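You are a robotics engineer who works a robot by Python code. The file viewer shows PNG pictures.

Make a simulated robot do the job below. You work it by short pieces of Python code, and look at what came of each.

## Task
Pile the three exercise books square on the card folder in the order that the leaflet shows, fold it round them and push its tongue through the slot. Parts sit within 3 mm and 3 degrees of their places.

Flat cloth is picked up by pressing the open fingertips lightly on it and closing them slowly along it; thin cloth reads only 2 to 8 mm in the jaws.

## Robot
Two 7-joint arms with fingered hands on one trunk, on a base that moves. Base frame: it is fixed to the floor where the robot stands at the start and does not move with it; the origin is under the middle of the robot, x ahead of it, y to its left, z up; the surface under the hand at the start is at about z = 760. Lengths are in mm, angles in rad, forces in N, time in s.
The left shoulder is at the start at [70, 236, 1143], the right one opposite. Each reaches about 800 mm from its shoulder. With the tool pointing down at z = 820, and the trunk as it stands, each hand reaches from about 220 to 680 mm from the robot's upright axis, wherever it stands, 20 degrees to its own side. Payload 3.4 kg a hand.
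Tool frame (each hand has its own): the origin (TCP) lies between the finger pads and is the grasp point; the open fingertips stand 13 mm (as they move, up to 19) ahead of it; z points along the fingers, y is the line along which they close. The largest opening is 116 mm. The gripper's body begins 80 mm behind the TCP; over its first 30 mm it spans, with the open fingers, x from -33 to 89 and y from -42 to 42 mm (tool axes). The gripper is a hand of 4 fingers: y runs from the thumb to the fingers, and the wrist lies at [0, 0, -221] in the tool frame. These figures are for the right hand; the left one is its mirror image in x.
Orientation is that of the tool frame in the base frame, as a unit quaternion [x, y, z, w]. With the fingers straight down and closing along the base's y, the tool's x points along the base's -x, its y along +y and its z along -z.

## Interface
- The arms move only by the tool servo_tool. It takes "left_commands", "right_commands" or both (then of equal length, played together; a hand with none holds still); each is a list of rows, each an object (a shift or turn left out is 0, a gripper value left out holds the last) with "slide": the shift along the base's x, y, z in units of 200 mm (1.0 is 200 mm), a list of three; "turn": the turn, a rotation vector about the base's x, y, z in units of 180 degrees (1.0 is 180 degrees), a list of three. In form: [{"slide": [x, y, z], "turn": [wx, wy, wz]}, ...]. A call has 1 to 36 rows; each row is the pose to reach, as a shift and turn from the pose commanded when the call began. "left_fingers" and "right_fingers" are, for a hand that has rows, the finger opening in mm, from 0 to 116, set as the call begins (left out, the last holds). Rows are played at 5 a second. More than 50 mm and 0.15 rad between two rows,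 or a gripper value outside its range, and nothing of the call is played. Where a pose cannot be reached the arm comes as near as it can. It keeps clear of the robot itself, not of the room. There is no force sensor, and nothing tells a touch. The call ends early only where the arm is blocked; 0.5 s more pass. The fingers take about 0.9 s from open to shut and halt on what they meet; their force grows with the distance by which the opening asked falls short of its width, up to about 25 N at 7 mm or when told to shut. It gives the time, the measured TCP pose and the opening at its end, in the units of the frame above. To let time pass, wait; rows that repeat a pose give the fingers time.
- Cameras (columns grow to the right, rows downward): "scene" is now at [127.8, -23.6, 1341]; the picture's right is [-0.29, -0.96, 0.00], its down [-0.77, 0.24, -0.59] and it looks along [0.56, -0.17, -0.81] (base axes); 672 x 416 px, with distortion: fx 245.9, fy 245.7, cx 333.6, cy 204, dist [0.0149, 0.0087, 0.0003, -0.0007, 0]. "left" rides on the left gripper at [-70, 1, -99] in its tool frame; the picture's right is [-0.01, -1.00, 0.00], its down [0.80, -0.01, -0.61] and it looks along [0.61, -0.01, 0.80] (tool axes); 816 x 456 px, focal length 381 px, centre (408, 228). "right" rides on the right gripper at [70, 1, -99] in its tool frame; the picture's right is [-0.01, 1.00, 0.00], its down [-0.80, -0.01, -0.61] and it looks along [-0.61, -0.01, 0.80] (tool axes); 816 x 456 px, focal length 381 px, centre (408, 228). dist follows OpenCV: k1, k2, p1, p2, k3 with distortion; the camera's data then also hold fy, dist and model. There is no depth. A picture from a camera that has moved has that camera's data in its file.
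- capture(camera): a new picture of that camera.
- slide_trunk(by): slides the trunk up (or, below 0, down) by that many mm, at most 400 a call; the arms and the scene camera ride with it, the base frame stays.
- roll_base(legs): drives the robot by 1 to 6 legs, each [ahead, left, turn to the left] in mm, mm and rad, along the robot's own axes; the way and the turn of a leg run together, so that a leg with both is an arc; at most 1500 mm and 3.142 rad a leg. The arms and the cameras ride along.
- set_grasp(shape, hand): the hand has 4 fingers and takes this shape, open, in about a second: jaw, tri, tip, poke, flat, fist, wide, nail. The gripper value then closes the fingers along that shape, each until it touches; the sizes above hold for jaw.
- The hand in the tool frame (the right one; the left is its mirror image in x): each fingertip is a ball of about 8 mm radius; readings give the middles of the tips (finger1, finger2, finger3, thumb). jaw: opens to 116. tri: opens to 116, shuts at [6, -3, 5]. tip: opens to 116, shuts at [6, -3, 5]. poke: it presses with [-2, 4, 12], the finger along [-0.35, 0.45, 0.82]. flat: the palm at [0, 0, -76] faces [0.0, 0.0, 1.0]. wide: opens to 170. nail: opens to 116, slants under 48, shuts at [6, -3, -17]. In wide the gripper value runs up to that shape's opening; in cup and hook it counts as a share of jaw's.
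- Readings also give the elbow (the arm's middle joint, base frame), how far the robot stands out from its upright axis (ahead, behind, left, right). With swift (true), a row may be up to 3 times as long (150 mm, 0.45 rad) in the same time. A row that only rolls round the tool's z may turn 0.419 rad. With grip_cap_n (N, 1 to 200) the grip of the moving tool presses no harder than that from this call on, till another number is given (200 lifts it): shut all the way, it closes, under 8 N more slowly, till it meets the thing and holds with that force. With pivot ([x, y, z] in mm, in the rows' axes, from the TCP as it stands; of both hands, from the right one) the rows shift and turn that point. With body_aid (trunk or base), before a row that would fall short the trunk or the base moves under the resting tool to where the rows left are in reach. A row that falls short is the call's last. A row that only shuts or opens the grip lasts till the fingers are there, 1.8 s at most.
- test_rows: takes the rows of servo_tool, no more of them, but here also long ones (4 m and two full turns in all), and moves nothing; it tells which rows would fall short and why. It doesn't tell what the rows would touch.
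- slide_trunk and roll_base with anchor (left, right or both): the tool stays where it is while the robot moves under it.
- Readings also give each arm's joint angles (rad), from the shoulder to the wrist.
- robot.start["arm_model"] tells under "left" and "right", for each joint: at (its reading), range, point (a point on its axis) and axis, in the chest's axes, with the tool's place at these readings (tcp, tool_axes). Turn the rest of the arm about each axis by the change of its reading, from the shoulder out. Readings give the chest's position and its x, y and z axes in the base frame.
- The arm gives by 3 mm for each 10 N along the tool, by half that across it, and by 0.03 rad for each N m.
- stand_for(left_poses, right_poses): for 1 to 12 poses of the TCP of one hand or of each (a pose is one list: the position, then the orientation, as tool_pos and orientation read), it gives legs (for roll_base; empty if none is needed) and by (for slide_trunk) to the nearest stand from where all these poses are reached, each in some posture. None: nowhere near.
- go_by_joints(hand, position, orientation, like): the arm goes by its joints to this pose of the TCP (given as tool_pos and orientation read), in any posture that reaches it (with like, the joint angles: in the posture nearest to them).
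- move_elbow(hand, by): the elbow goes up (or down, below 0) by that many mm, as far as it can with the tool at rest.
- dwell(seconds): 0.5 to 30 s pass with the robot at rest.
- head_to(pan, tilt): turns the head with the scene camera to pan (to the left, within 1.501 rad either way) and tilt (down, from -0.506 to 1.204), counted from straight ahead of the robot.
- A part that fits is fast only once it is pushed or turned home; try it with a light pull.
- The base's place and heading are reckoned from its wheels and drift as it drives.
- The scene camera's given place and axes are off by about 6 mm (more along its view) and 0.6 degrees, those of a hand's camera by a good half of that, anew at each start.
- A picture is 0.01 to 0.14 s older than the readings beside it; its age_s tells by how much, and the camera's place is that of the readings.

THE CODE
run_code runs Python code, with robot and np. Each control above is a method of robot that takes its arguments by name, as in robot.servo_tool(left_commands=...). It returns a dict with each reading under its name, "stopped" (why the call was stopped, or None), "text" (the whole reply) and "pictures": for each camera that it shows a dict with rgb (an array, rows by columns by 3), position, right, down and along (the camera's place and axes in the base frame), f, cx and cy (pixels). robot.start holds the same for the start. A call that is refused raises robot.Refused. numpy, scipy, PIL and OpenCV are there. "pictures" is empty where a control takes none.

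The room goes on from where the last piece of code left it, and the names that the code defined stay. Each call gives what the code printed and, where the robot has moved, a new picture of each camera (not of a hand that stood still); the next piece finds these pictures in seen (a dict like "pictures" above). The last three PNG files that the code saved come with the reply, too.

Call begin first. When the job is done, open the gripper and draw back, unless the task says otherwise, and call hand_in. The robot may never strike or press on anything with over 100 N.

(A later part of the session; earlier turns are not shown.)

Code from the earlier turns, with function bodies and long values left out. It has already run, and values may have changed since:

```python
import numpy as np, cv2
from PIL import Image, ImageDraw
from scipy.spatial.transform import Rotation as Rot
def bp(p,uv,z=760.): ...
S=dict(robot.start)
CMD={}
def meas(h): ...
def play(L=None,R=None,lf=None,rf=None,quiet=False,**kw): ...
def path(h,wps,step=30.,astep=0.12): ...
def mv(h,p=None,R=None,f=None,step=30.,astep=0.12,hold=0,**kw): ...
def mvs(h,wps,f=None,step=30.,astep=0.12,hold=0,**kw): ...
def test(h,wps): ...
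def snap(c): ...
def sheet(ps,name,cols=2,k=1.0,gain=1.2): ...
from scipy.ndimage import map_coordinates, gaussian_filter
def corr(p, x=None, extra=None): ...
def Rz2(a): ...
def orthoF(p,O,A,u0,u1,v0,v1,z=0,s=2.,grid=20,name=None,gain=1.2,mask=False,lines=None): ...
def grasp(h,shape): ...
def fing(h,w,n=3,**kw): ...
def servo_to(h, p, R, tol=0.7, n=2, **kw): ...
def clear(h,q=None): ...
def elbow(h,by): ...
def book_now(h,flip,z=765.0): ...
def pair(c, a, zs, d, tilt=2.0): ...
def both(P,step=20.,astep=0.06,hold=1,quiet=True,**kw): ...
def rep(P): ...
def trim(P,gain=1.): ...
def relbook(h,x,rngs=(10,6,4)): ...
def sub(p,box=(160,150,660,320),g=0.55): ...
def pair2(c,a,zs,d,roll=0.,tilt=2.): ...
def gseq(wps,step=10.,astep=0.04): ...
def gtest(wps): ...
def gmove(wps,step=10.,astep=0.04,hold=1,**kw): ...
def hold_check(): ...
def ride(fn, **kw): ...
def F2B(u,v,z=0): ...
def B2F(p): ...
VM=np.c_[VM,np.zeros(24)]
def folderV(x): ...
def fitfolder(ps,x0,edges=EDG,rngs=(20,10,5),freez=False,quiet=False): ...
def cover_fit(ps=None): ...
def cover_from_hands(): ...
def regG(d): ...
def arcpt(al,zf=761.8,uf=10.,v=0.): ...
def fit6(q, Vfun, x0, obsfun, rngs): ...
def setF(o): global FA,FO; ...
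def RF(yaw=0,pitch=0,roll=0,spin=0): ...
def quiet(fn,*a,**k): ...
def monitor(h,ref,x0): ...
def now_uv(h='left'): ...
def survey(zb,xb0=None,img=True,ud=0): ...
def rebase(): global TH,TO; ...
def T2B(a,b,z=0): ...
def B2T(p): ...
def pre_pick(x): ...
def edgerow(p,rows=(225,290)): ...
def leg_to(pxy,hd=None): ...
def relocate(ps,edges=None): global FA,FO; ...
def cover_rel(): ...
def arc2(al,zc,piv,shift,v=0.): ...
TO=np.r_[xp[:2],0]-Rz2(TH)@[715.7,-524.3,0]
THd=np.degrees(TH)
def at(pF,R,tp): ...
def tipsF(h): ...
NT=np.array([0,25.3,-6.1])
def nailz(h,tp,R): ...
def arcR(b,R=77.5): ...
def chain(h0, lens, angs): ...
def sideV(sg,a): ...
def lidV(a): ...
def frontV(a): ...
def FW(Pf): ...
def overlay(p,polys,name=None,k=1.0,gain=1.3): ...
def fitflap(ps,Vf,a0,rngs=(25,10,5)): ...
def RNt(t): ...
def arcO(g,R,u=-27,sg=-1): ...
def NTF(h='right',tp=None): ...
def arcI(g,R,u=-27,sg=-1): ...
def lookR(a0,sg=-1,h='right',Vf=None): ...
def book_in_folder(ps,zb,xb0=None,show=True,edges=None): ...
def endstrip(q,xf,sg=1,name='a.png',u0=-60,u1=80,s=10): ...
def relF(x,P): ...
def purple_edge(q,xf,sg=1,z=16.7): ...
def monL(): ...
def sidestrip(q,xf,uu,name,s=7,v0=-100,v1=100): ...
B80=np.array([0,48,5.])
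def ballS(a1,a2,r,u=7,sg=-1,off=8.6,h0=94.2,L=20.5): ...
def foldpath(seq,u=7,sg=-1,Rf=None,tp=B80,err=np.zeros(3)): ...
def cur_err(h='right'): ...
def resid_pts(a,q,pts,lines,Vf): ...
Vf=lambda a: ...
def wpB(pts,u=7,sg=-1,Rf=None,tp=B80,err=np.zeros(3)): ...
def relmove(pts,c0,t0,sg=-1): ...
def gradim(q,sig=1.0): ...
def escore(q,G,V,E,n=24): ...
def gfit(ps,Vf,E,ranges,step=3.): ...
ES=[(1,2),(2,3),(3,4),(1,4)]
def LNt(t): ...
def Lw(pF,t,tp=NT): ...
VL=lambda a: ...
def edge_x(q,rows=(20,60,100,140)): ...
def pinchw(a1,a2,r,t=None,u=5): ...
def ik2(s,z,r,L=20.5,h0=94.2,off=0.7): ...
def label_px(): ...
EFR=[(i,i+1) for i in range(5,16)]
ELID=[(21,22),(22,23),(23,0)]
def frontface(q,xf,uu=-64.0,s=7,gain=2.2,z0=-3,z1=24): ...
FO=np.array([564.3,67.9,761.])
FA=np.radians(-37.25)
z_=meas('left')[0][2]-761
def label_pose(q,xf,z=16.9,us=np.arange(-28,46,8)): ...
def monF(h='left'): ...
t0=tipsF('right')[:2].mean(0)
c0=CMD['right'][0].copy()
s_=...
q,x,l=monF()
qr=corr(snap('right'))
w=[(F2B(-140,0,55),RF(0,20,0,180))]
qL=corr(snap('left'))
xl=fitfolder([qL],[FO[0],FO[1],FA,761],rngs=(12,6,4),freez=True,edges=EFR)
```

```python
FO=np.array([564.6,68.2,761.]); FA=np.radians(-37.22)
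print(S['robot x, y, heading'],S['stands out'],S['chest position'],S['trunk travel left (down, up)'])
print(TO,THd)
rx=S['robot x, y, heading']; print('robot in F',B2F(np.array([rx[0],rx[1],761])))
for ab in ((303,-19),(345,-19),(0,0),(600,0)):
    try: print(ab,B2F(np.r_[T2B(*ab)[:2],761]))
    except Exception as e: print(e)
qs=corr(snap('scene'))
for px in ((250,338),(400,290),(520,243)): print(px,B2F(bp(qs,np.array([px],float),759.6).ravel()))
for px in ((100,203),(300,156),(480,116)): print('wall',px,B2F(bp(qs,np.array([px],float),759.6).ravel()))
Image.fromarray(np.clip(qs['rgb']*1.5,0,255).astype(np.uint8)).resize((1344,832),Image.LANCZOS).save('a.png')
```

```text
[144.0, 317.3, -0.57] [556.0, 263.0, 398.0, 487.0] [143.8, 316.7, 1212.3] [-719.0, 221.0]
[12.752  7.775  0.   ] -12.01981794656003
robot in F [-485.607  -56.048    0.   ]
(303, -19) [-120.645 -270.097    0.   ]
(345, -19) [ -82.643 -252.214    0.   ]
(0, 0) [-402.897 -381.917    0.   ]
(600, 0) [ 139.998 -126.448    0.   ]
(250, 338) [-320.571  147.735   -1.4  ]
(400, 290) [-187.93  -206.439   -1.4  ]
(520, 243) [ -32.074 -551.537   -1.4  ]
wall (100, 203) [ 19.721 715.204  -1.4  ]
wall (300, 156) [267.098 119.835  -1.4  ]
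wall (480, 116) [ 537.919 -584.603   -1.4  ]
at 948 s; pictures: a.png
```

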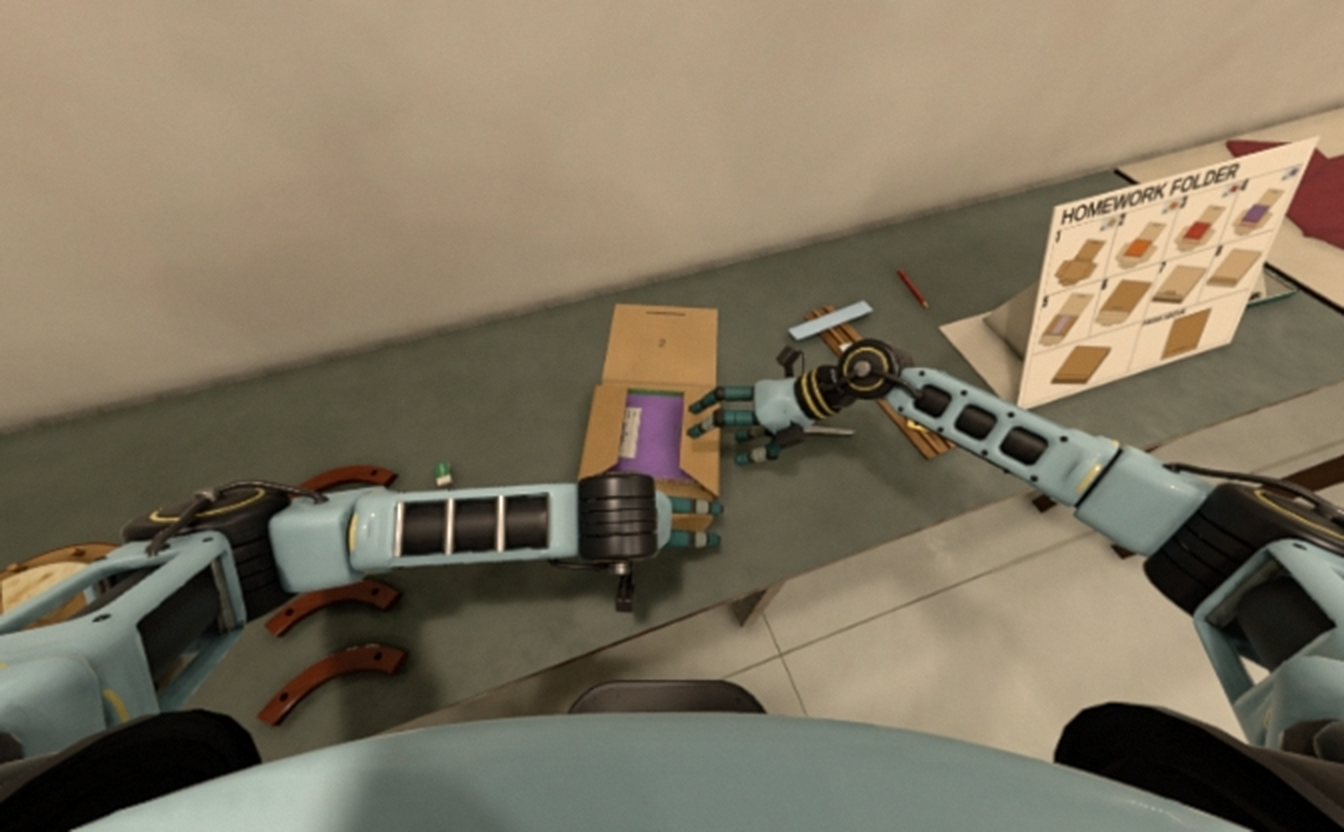

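```python
mvs('right',[at((-15,-160,70),RNt(40),B80),(F2B(-20,-170,130),RNt(5))],step=20,quiet=True)
mvs('left',[(F2B(-150,20,110),RF(0,0,0,180))],step=20,quiet=True); grasp('left','jaw')
d=Rz2(FA)@[80,0,0]; rx=S['robot x, y, heading']
ride(robot.roll_base,legs=[leg_to([rx[0]+d[0],rx[1]+d[1]])])
print(B2F(meas('left')[0]),B2F(meas('right')[0]))
w=[(F2B(-108,0,90),RF(0,0,0,180)),(F2B(-108,0,14),RF(0,0,0,180))]; print(test('left',w))
w=[at((160,-104,40),RNt(11),NT),at((160,-104,-2),RNt(11),NT)]; print(test('right',w))
```

```text
jaw 115.8 [[-19.4, 67.5, 4.5], [19.1, 67.0, 4.2], [18.9, -67.8, 3.6], [-17.8, -66.4, 4.0]] [458.4, 176.7, 867.8]
base [205.4   267.5    -0.573] [134.336 294.149   0.   ] chest 1213.0 meas-cmd [array([ 4.1,  5.8, -3.7]), array([ 2.4,  2.5, -1.9])]
[-71.005  23.547 106.3  ] [  59.063 -170.502  128.1  ]
every row is in reach
left fingertips at the last pose, as now bent (base frame): [[426.0, 98.0, 769.0], [455.0, 74.0, 769.0], [536.0, 180.0, 768.0], [507.0, 202.0, 767.0]]
every row is in reach
right fingertips at the last pose, as now bent (base frame): [[634.0, -136.0, 743.0], [604.0, -112.0, 743.0], [660.0, -38.0, 761.0], [690.0, -61.0, 762.0]]
at 954 s; pictures: scene, right, left
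```

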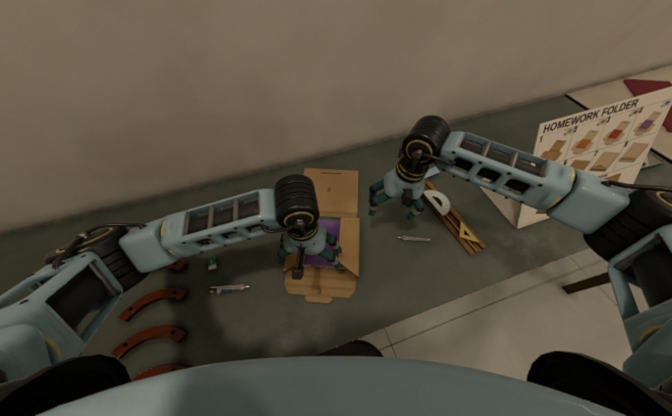

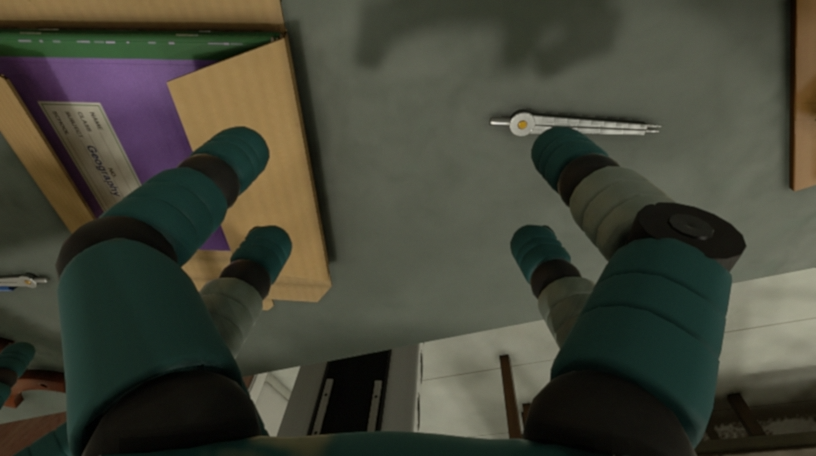

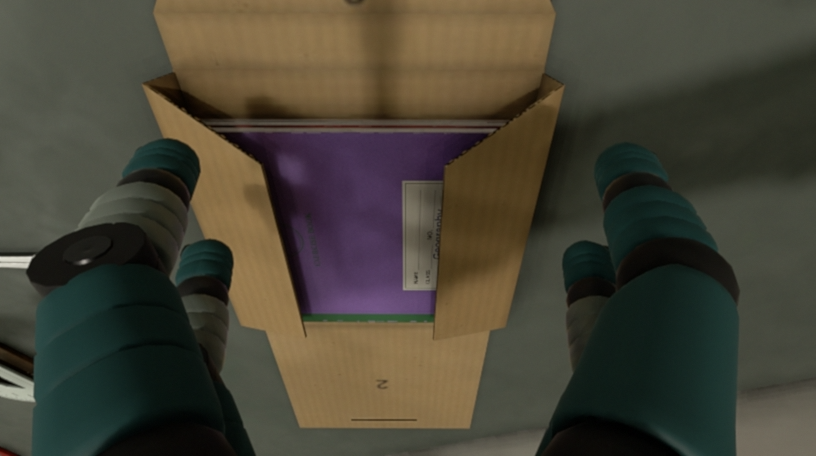

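```python
mvs('left',[(F2B(-108,0,100),RF(0,0,0,180))],step=20,hold=2,quiet=True)
qL=corr(snap('left')); qs=corr(snap('scene'))
xl=fitfolder([qL],[FO[0],FO[1],FA,761],rngs=(20,10,5),freez=True,edges=EFR+ELID)
xs_=fitfolder([qs],[FO[0],FO[1],FA,761],rngs=(20,10,5),freez=False,edges=EFR+ELID)
FO=np.array([xl[0],xl[1],761.]); FA=xl[2]
def pin(h,u=-108,press=4.5):
    R=RF(0,0,0,180 if h=='left' else 0)
    mvs(h,[(F2B(u,0,30),R)],f=100,step=15,astep=0.14,hold=1,quiet=True)
    servo_to(h,F2B(u,0,20),R,step=8,n=1)
    z_=meas(h)[0][2]-761
    mv(h,CMD[h][0]+[0,0,-(z_-13.5)-press],None,step=3,hold=2); print(tipsF(h))
pin('left')
grasp('right','nail'); fing('right',40,n=3)
mvs('right',[at((160,-115,60),RNt(11),NT),at((160,-106,25),RNt(11),NT)],step=15,hold=1,quiet=True)
servo_to('right',*at((160,-106,7),RNt(11),NT),step=6,n=1)
qR=corr(snap('right')); overlay(qR,[np.r_[VM,VM[:1]]],'a.png',k=1); print(NTF())
```

```text
folder [565.554  68.212] -37.26 761.83 [0.13] [139]
folder [566.734  68.868] -37.32 761.0 [0.18] [36]
left at [479.7 133.5 780.6] err [ 0.1 -0.1 -0.4] [-0.51 -0.07 -0.19] w 100.0
left at [478.7 132.1 774.7] err [2.1 4.6 1.7] rot err [-0.1  0.  -0.4] w 98.6 t 959.6
[[-126.912  -59.516   10.097]
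 [ -89.411  -59.48    10.421]
 [ -88.496   56.216    9.902]
 [-126.195   56.482   10.078]]
nail 115.0 [[19.4, 65.4, 4.9], [-18.7, 64.8, 5.2], [-18.2, -65.8, 3.9], [19.2, -65.6, 4.0]] [508.0, -103.3, 889.6]
40 -> 38.9 [[18.6, 26.2, -15.4], [-19.1, 26.1, -15.9], [-18.4, -25.8, -15.9], [18.5, -26.1, -15.4]] [508.1, -103.2, 889.7]
right at [643.2 -92.2 765.5] err [-1.3  0.1 -1.3] [-0.22  0.37  0.26] w 38.9
[ 159.044 -106.643    5.843]
at 968 s; pictures: scene, right, left, a.png
```

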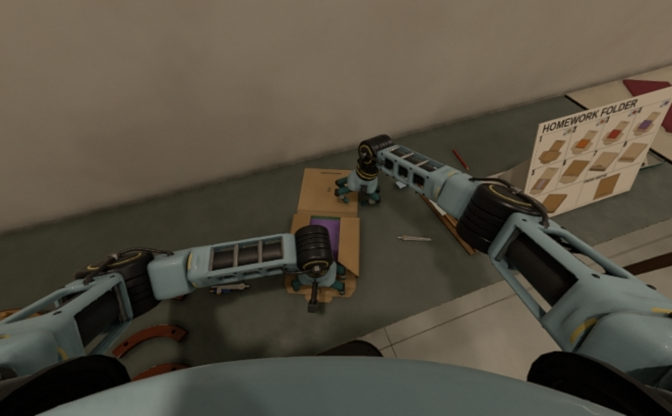

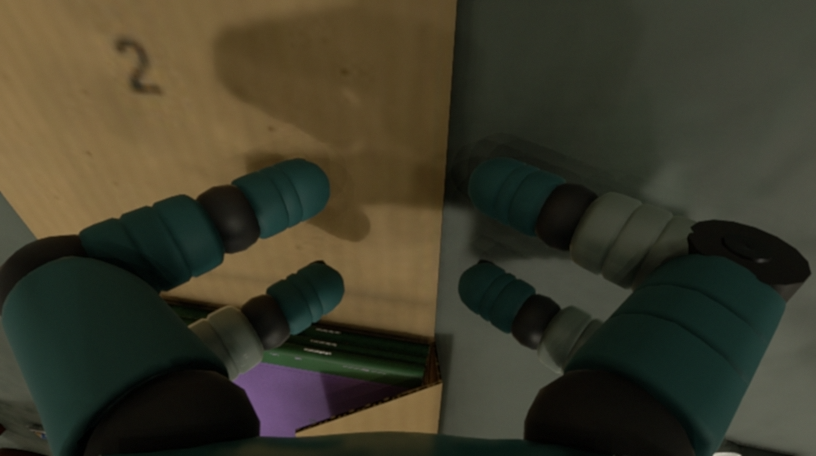

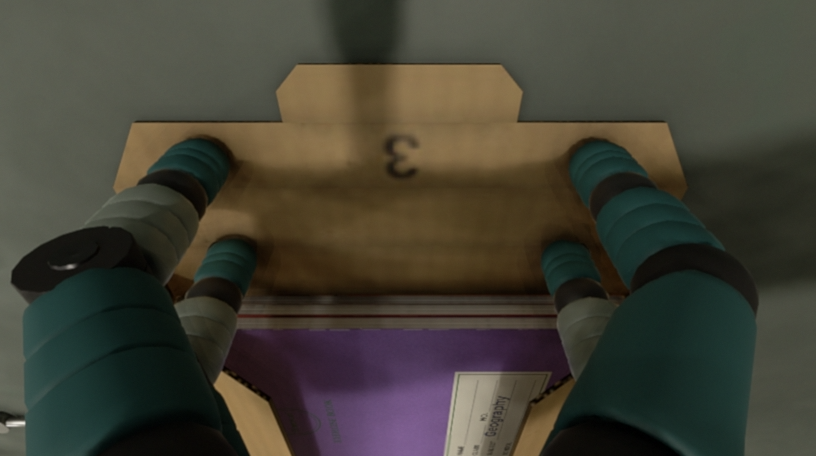

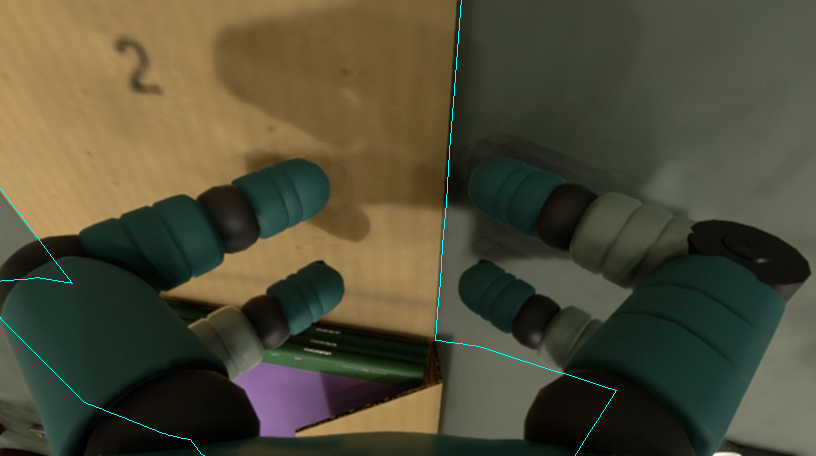

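```python
def Rv(g): return Rot.from_rotvec(-np.radians(g)*(Rz2(FA)@[0,1,0]))
for k in range(4):
    mv('right',CMD['right'][0]+[0,0,-(6 if k==0 else 1.5)],None,step=2,hold=1,quiet=True); print(NTF(),(meas('right')[0]-CMD['right'][0]).round(1))
dv=Rz2(FA)@[0,1,0]; n=NTF()
mv('right',CMD['right'][0]+dv*(-90.3-n[1]),None,step=1.5,hold=2,quiet=True); print(NTF())
qa=corr(snap('right'))
nc=B2F(CMD['right'][0]+CMD['right'][1].apply(NT)); print('cmd NT',nc)
def lidpt(a3,a4,r,v,off=0.):
    g=np.radians(a3+a4); a=np.radians(a3)
    return np.array([88.6+24*np.cos(a)+r*np.cos(g)+off*np.sin(g),v,24*np.sin(a)+r*np.sin(g)-off*np.cos(g)])
offR=np.array([nc[0]-160,nc[1]+90.3,nc[2]+4.4]); print(offR)
def liftw(g,t,v): return at(lidpt(0.62*g,0.38*g,47.4,v,1.4)+offR,Rv(g)*RNt(t),NT)
mvs('right',[liftw(2,11,-90.3),liftw(7,13,-90.3)],step=1.5,astep=0.015,hold=2,quiet=True); print(NTF())
qR=corr(snap('right')); qL=corr(snap('left'))
sheet([overlay(qa,[np.r_[VM,VM[:1]]]),overlay(qR,[lidV([4.3,2.7])]),overlay(qL,[lidV([4.3,2.7])])],'a.png',gain=1.0)
```

```text
[ 159.505 -106.422    1.293] [ 2.1  3.4 -0.4]
[ 158.755 -108.245   -0.157] [ 0.4  2.4 -0.4]
[ 159.554 -108.139   -2.857] [ 1.1  2.  -1.6]
[ 159.552 -108.137   -3.008] [ 1.1  2.  -0.3]
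[160.344 -90.404  -0.392]
cmd NT [159.753 -92.541  -2.96 ]
[-0.247 -2.241  1.44 ]
[159.269 -89.811   6.326]
at 979 s; pictures: scene, right, a.png
```

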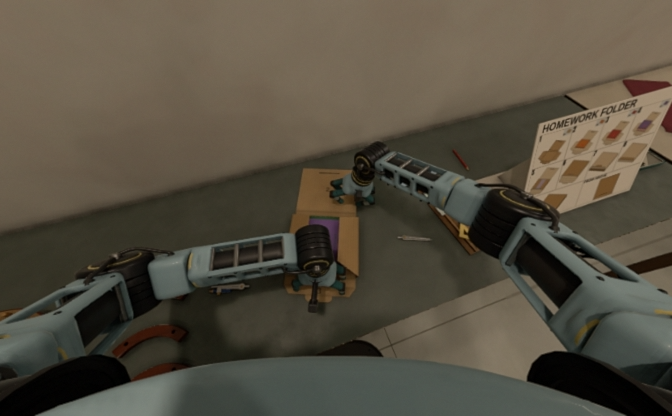

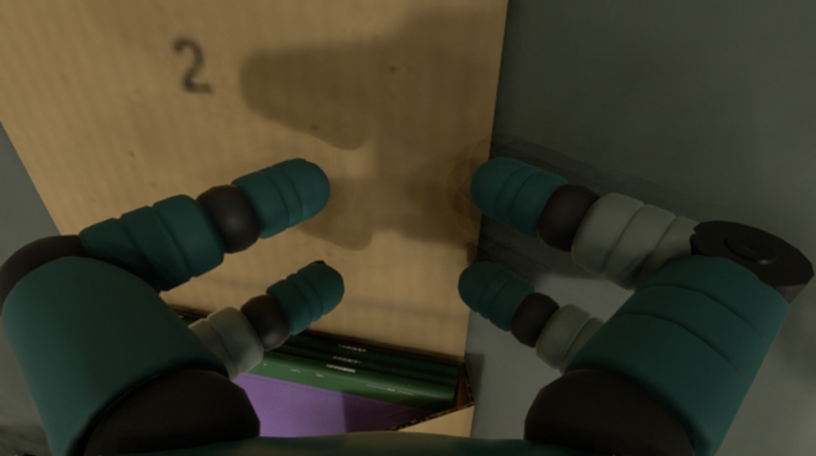

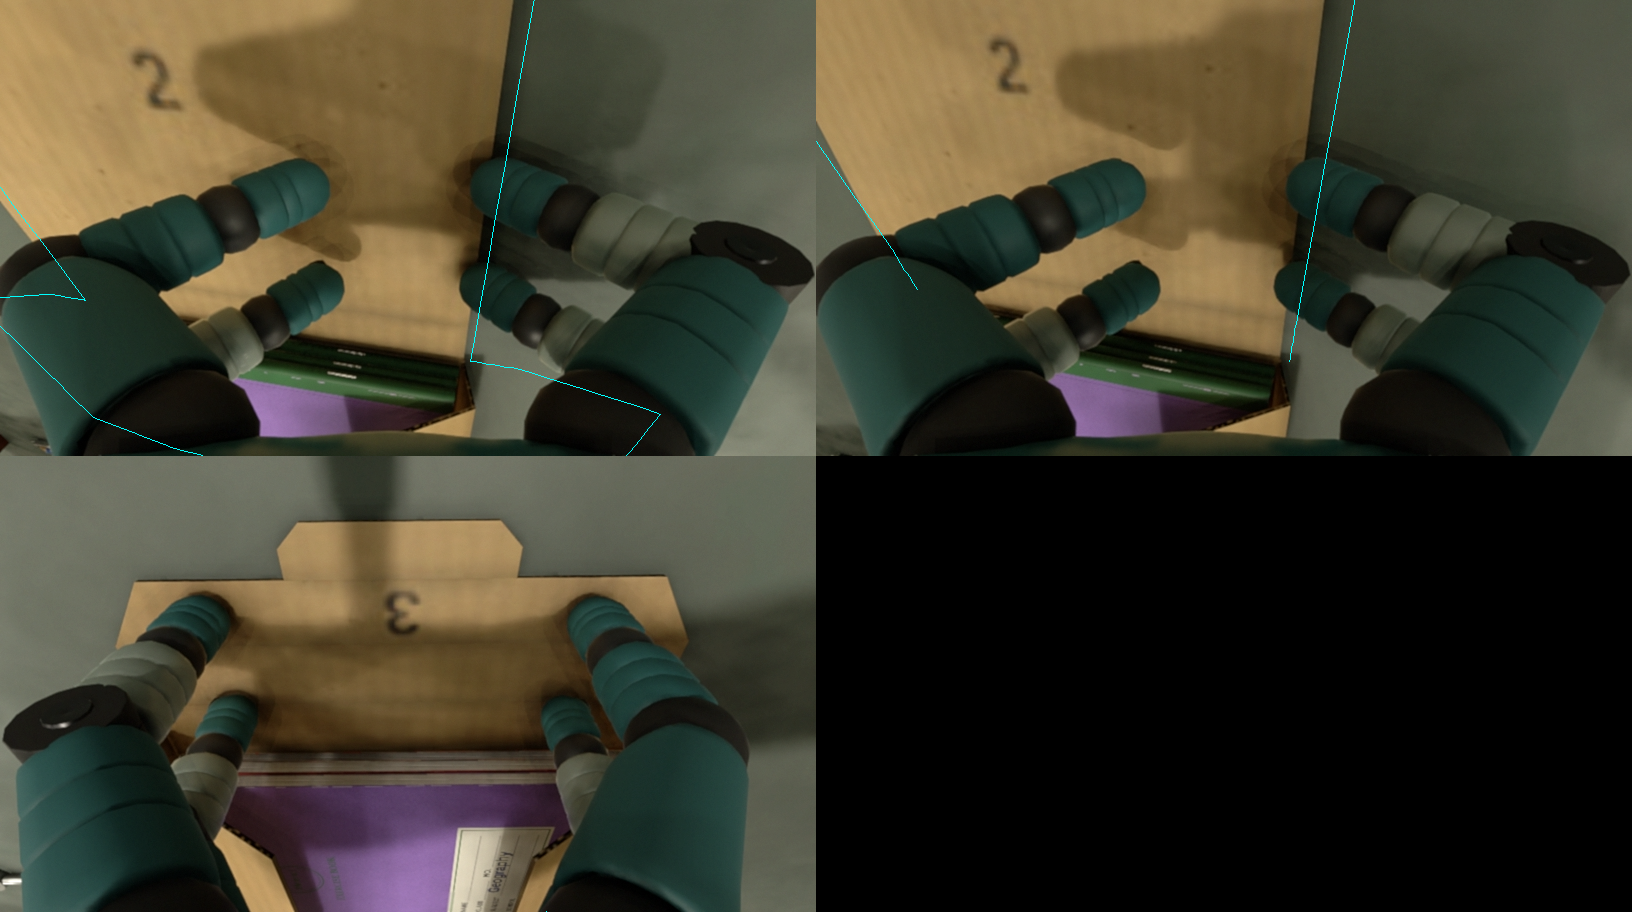

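```python
def edge_xR(q,rows=(20,80,140,245)):
    sc=gaussian_filter(q['rgb'][...,0].astype(float)-q['rgb'][...,2],1.0); out=[]
    for r in rows:
        pr=sc[r,400:640]; g=-np.diff(pr); out.append(400+int(np.argmax(g)))
    return out
print(edge_xR(qR)); ims=[]
for g,t,v in ((13,18,-89.9),(19,24,-89.4),(25,30,-88.9),(31,36,-88.4)):
    mvs('right',[liftw(g,t,v)],step=1.5,astep=0.015,hold=1,quiet=True)
    q=corr(snap('right')); e=edge_xR(q); print(g,NTF(),e); ims.append(overlay(q,[lidV([0.62*g,0.38*g])]))
    if abs(e[2]-490)>12: print('lost?'); break
sheet(ims,'a.png',gain=1.0)
```

```text
[505, 497, 490, 477]
13 [157.787 -89.34   13.473] [515, 506, 497, 481]
19 [156.171 -88.925  20.109] [536, 524, 511, 490]
lost?
at 984 s; pictures: scene, right, a.png
```

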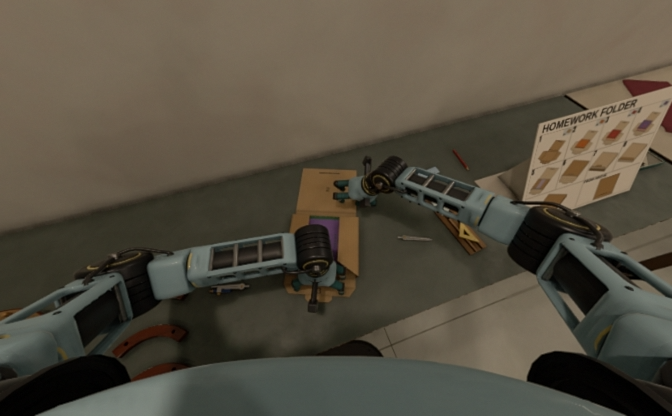

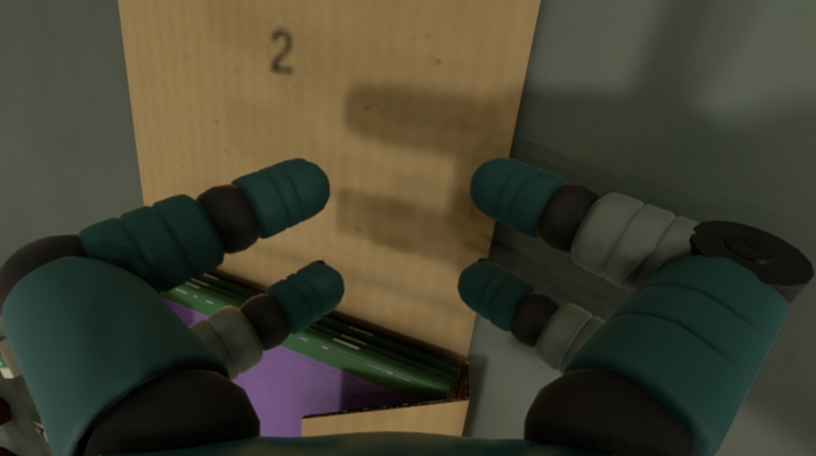

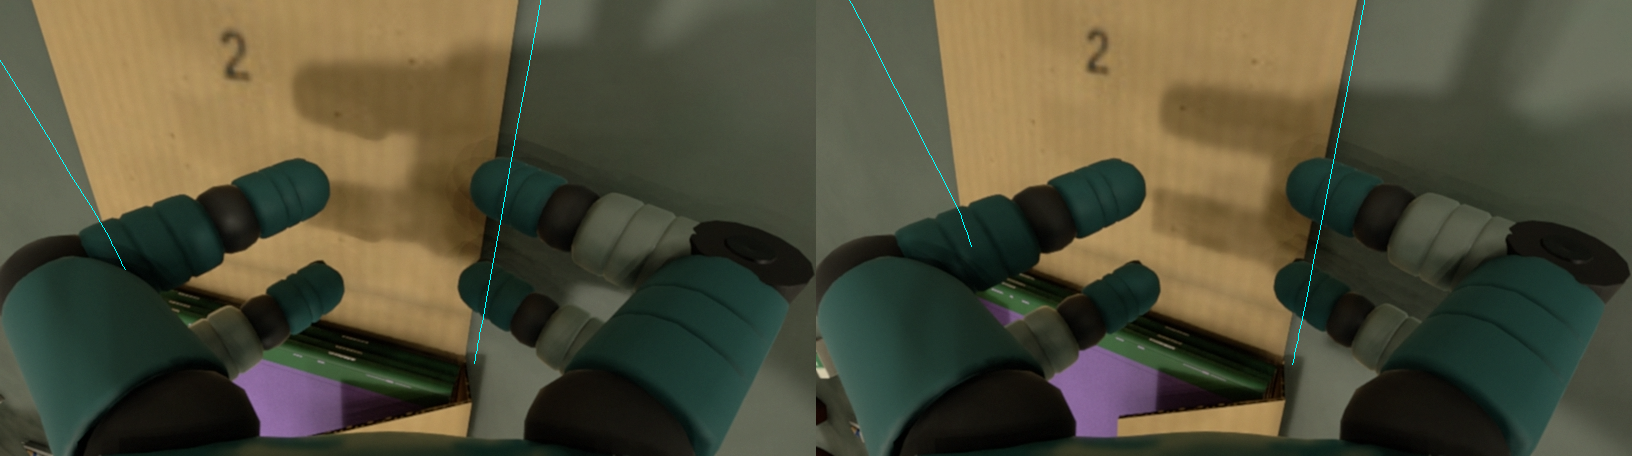

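```python
mvs('right',[at((160,-108,45),RNt(15),NT),at((168,-110,30),RNt(11),NT)],step=8,astep=0.08,hold=1,quiet=True)
mv('left',CMD['left'][0]+[0,0,25],None,step=5,quiet=True)
mvs('left',[(F2B(-108,0,100),RF(0,0,0,180))],step=20,hold=2,quiet=True)
qL=corr(snap('left')); qs=corr(snap('scene'))
xl=fitfolder([qL],[FO[0],FO[1],FA,761],rngs=(20,10,5),freez=True,edges=EFR+ELID); print(label_pose(qL,xl))
FO=np.array([xl[0],xl[1],761.]); FA=xl[2]
w=[(F2B(-40,120,130),RF(0,0,0,90)),(F2B(60,130,120),LNt(11)),at((168,110,40),LNt(11),NT),at((168,100,-2),LNt(11),NT)]; print(test('left',w))
# wall line from the scene picture
im=np.clip(qs['rgb']*1.6,0,255).astype(np.uint8)
orthoF(qs,FO,FA,100,420,-200,320,z=-1.4,s=2.5,grid=20,name='a.png',gain=1.6,lines=[[(320/0.915+200*0.44,-200),(320/0.915-320*0.44,320)]])
```

```text
code18:56: RuntimeWarning: invalid value encountered in divide
  t=b-a;t/=np.linalg.norm(t,axis=1,keepdims=True)
folder [566.429  71.19 ] -36.47 761.77 [0.12] [127]
(-0.08, -0.08)
every row is in reach
left fingertips at the last pose, as now bent (base frame): [[797.0, 70.0, 740.0], [766.0, 93.0, 741.0], [698.0, 1.0, 761.0], [729.0, -21.0, 762.0]]
at 989 s; pictures: scene, right, left, a.png
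```

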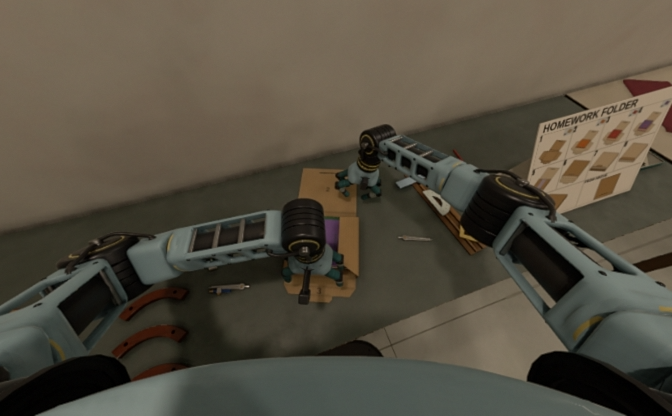

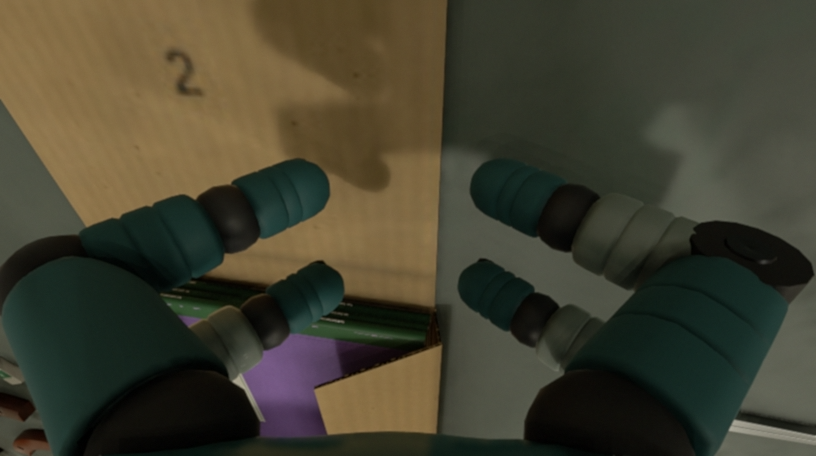

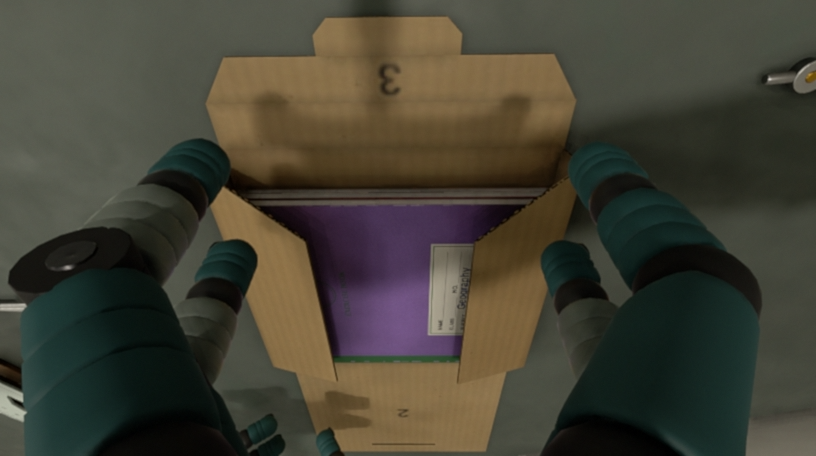

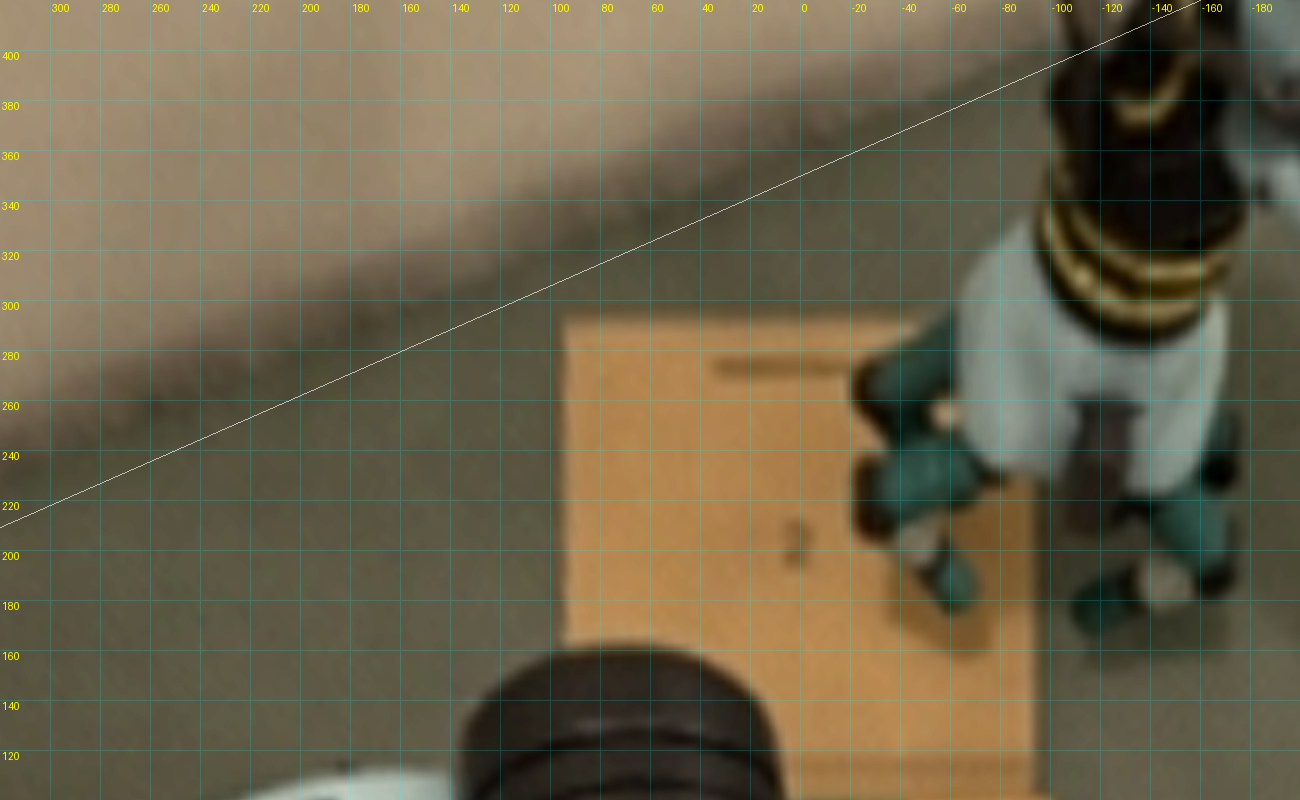

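```python
mvs('left',[(F2B(-40,120,130),RF(0,0,0,90)),(F2B(60,130,120),LNt(11))],step=20,astep=0.14,quiet=True)
grasp('left','nail'); fing('left',40,n=3)
UL=170
play(L=path('left',[(*at((UL,110,50),LNt(11),NT),20),(*at((UL,106,20),LNt(11),NT),10)],20,0.1),R=path('right',[(*at((UL,-106,20),RNt(11),NT),10)],20,0.1),quiet=True)
servo_to('left',*at((UL,106,7),LNt(11),NT),step=6,n=1)
servo_to('right',*at((UL,-106,7),RNt(11),NT),step=6,n=1)
for k in range(5):
    d=np.array([0,0,-(6 if k==0 else 1.5)])
    play(L=path('left',[(CMD['left'][0]+d,None,2)]*2,2,0.1),R=path('right',[(CMD['right'][0]+d,None,2)]*2,2,0.1),quiet=True)
    print(NTF('left'),NTF('right'))
qL=corr(snap('left')); qR=corr(snap('right'))
sheet([overlay(qL,[np.r_[VM,VM[:1]]]),overlay(qR,[np.r_[VM,VM[:1]]])],'a.png',gain=1.0)
```

```text
nail 113.6 [[-18.6, 66.8, 4.7], [19.2, 66.8, 4.1], [19.2, -65.4, 4.2], [-19.0, -66.5, 4.1]] [696.2, 145.4, 877.2]
40 -> 39.0 [[-19.9, 25.6, -16.1], [19.8, 25.9, -16.3], [18.4, -26.3, -14.4], [-19.6, -25.5, -16.6]] [694.9, 145.3, 878.5]
left at [748.1  35.7 766.4] err [-2.6  1.2 -0.4] [ 0.32 -0.11 -0.08] w 39.0
right at [655.7 -94.1 766.1] err [ 0.1  0.1 -0.7] [0.13 0.44 0.01] w 39.1
[168.522 105.045   1.143] [ 171.285 -105.671    1.576]
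[168.868 105.923  -2.257] [ 170.685 -106.364    0.542]
[169.361 105.919  -2.441] [ 170.068 -104.34    -0.87 ]
[168.999 105.615  -1.109] [ 169.919 -104.511   -0.926]
[168.972 105.549  -0.909] [ 169.856 -104.427   -0.855]
at 1010 s; pictures: scene, right, left, a.png
```

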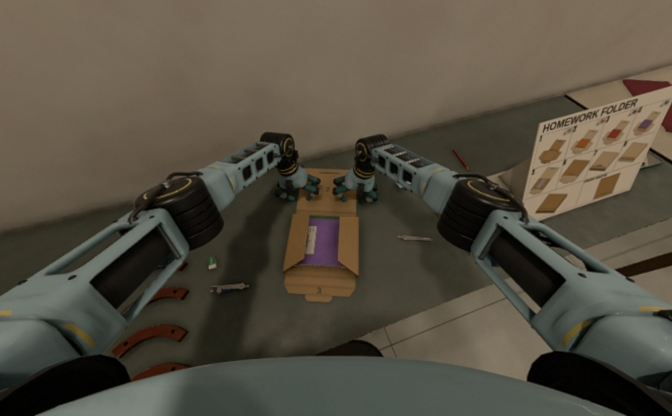

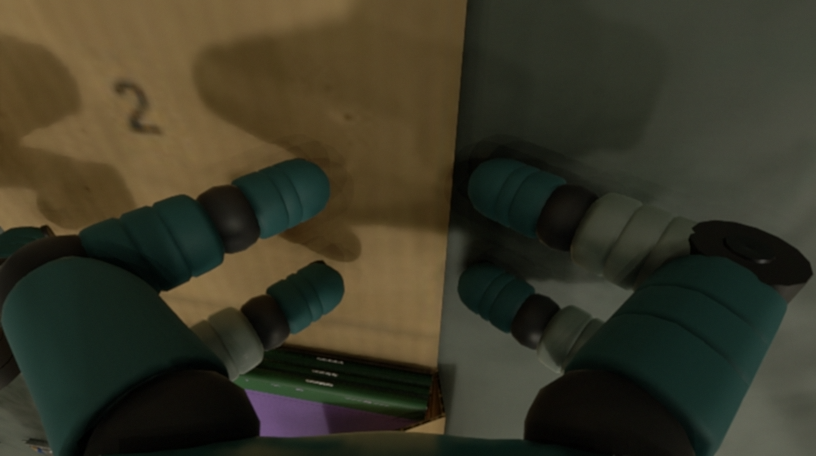

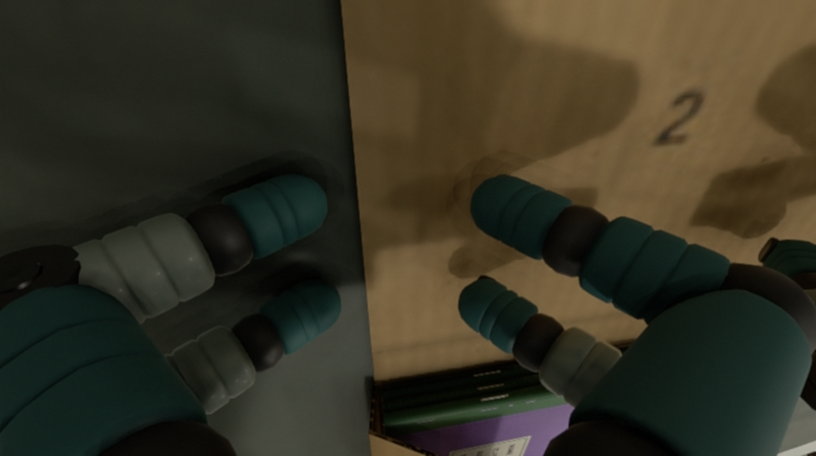

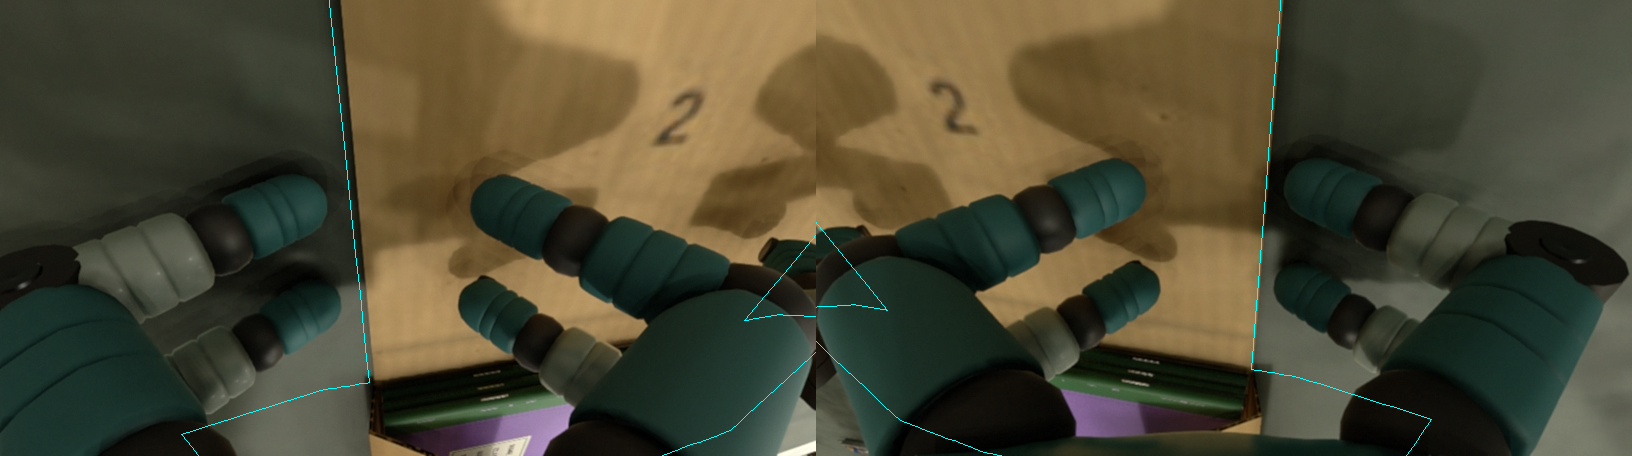

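```python
dv=Rz2(FA)@[0,1,0]
def two(wl,wr,step=1.5,astep=0.015,hold=1,**kw):
    # equal numbers of rows for both hands, waypoint by waypoint
    L=[];R_=[]; pl,Rl=CMD['left']; pr,Rr=CMD['right']
    from scipy.spatial.transform import Slerp
    for (a,Ra),(b,Rb) in zip(wl,wr):
        Ra=Rl if Ra is None else Ra; Rb=Rr if Rb is None else Rb
        n=int(np.ceil(max(np.linalg.norm(a-pl)/step,np.linalg.norm(b-pr)/step,(Ra*Rl.inv()).magnitude()/astep,(Rb*Rr.inv()).magnitude()/astep,1)))
        for i in range(1,n+1):
            f=i/n
            L.append((pl+(a-pl)*f,Rot.from_rotvec((Ra*Rl.inv()).as_rotvec()*f)*Rl)); R_.append((pr+(b-pr)*f,Rot.from_rotvec((Rb*Rr.inv()).as_rotvec()*f)*Rr))
        pl,Rl,pr,Rr=a,Ra,b,Rb
    L+=[L[-1]]*hold; R_+=[R_[-1]]*hold
    return play(L=L,R=R_,quiet=True,**kw)
print(path('left',[(CMD['left'][0]+[0,0,1],None,2)],2,0.1))
two([(CMD['left'][0]-dv*17,None)],[(CMD['right'][0]+dv*14,None)],hold=2); print(NTF('left'),NTF('right'))
ncL=B2F(CMD['left'][0]+CMD['left'][1].apply(NT)); ncR=B2F(CMD['right'][0]+CMD['right'][1].apply(NT)); print(ncL,ncR)
oL=np.array([ncL[0]-UL,0,ncL[2]+5.0]); oR=np.array([ncR[0]-UL,0,ncR[2]+4.6])
def lift2(g,t,sq=0.,k=0.5):
    return (at(lidpt(k*g,(1-k)*g,57.4,ncL[1]-sq,1.4)+oL,Rv(g)*LNt(t),NT), at(lidpt(k*g,(1-k)*g,57.4,ncR[1]+sq,1.4)+oR,Rv(g)*RNt(t),NT))
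ws=[lift2(2,11),lift2(7,12),lift2(12,14)]
two([w[0] for w in ws],[w[1] for w in ws],hold=2); print(NTF('left'),NTF('right'))
qL=corr(snap('left')); qR=corr(snap('right'))
sheet([overlay(qL,[lidV([6,6])]),overlay(qR,[lidV([6,6])])],'a.png',gain=1.0)
```

```text
[(array([746.774,  30.422, 757.479]), Rotation.from_matrix(array([[-0.804,  0.584, -0.113],
                            [ 0.594,  0.789, -0.153],
                            [-0.   , -0.191, -0.982]])))]
[168.145  91.923  -0.926] [170.762 -94.347   0.074]
[169.255  83.426  -3.36 ] [170.599 -94.541  -4.36 ]
[166.137  93.05   13.099] [168.574 -92.978  12.103]
at 1017 s; pictures: scene, right, left, a.png
```

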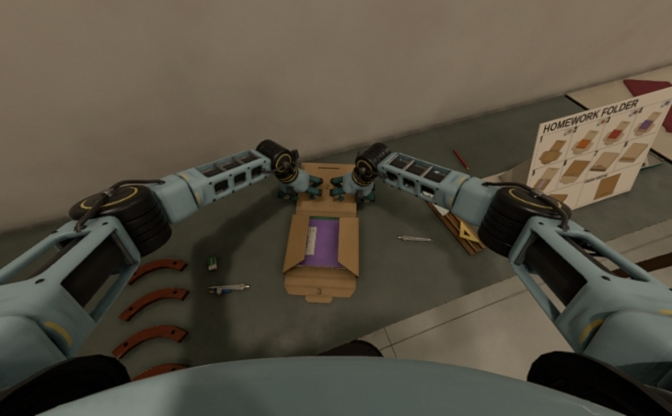

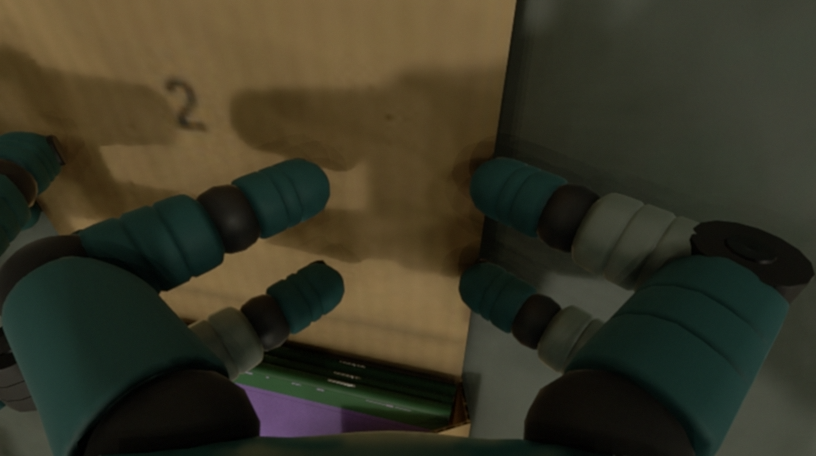

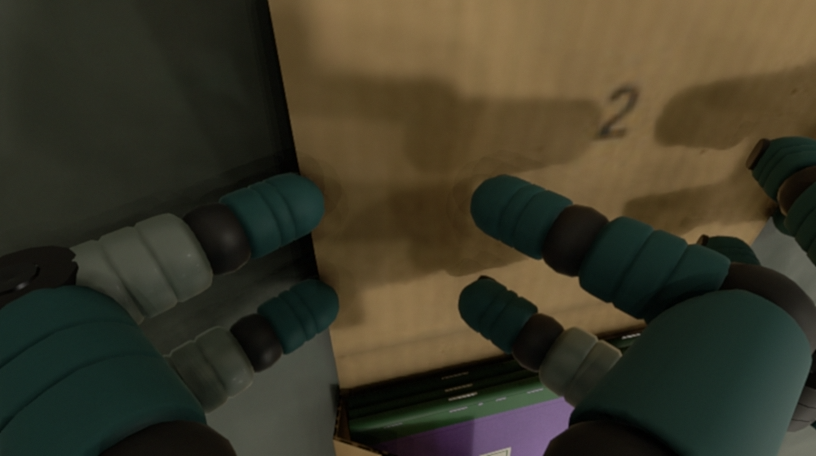

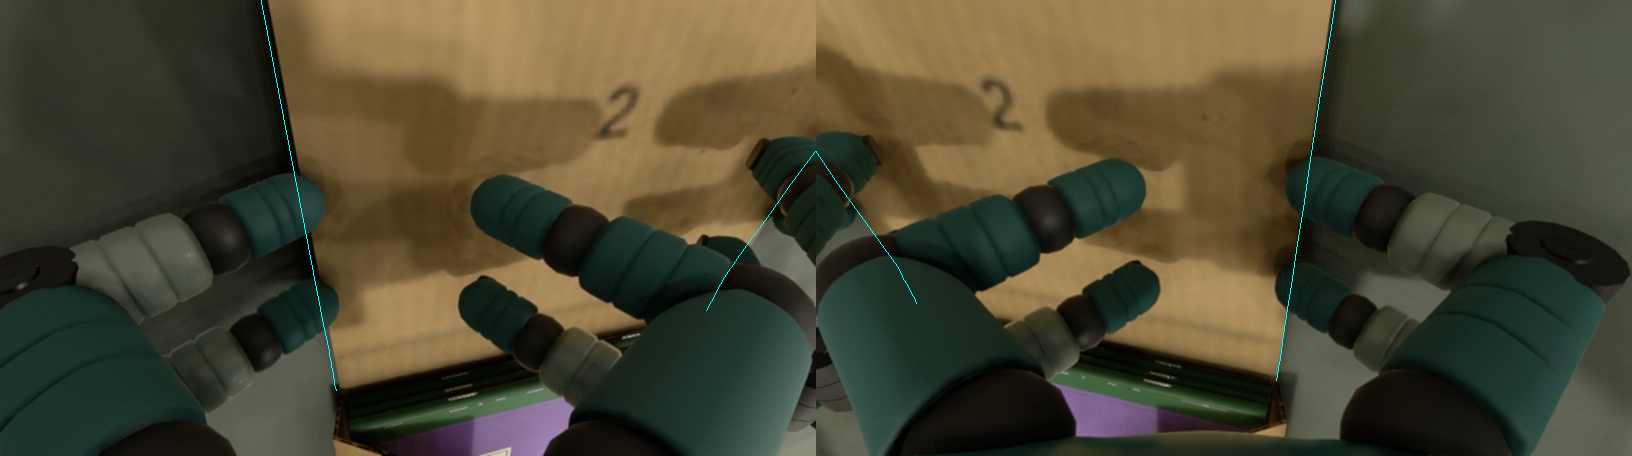

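```python
ws=[lift2(g,t,0,0.45) for g,t in ((20,17),(30,20),(40,22),(50,24))]
wf=[lift2(g,25,0,0.4) for g in (65,80)]
print(test('left',[w[0] for w in ws+wf])); print(test('right',[w[1] for w in ws+wf]))
two([w[0] for w in ws],[w[1] for w in ws],step=3,astep=0.025,hold=2); print(NTF('left'),NTF('right'),B2F(S['left_elbow']),B2F(S['right_elbow']),clear('right'))
qL=corr(snap('left')); qR=corr(snap('right'))
sheet([overlay(qL,[lidV([22.5,27.5])]),overlay(qR,[lidV([22.5,27.5])])],'a.png',gain=1.0)
```

```text
every row is in reach
left fingertips at the last pose, as now bent (base frame): [[713.0, 80.0, 849.0], [708.0, 84.0, 812.0], [663.0, 58.0, 815.0], [668.0, 54.0, 853.0]]
right hand would fall short: row 4, 5, 6 (row 4: joint 5 at its end (1 is at the shoulder); short by 9.0 mm and 0.122 rad; another posture of the arm reaches the last pose; with body_aid the robot looks for a place from which the rows are in reach)
right fingertips at the last pose, as now bent (base frame): [[602.0, -74.0, 849.0], [596.0, -70.0, 812.0], [607.0, -20.0, 816.0], [613.0, -23.0, 852.0]]
EXTRA [('right hand out of reach, approached as far as the arm can', 'row 27 (row 27: joint 5 at its end (1 is at the shoulder); short by 4.0 mm and 0.052 rad)')]
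STOPPED: None
[150.097  92.667  48.077] [154.335 -93.827  46.395] [-206.593  353.924  295.1  ] [-173.526 -396.142  251.2  ] [402, 373, 403]
at 1023 s; pictures: scene, right, left, a.png
```

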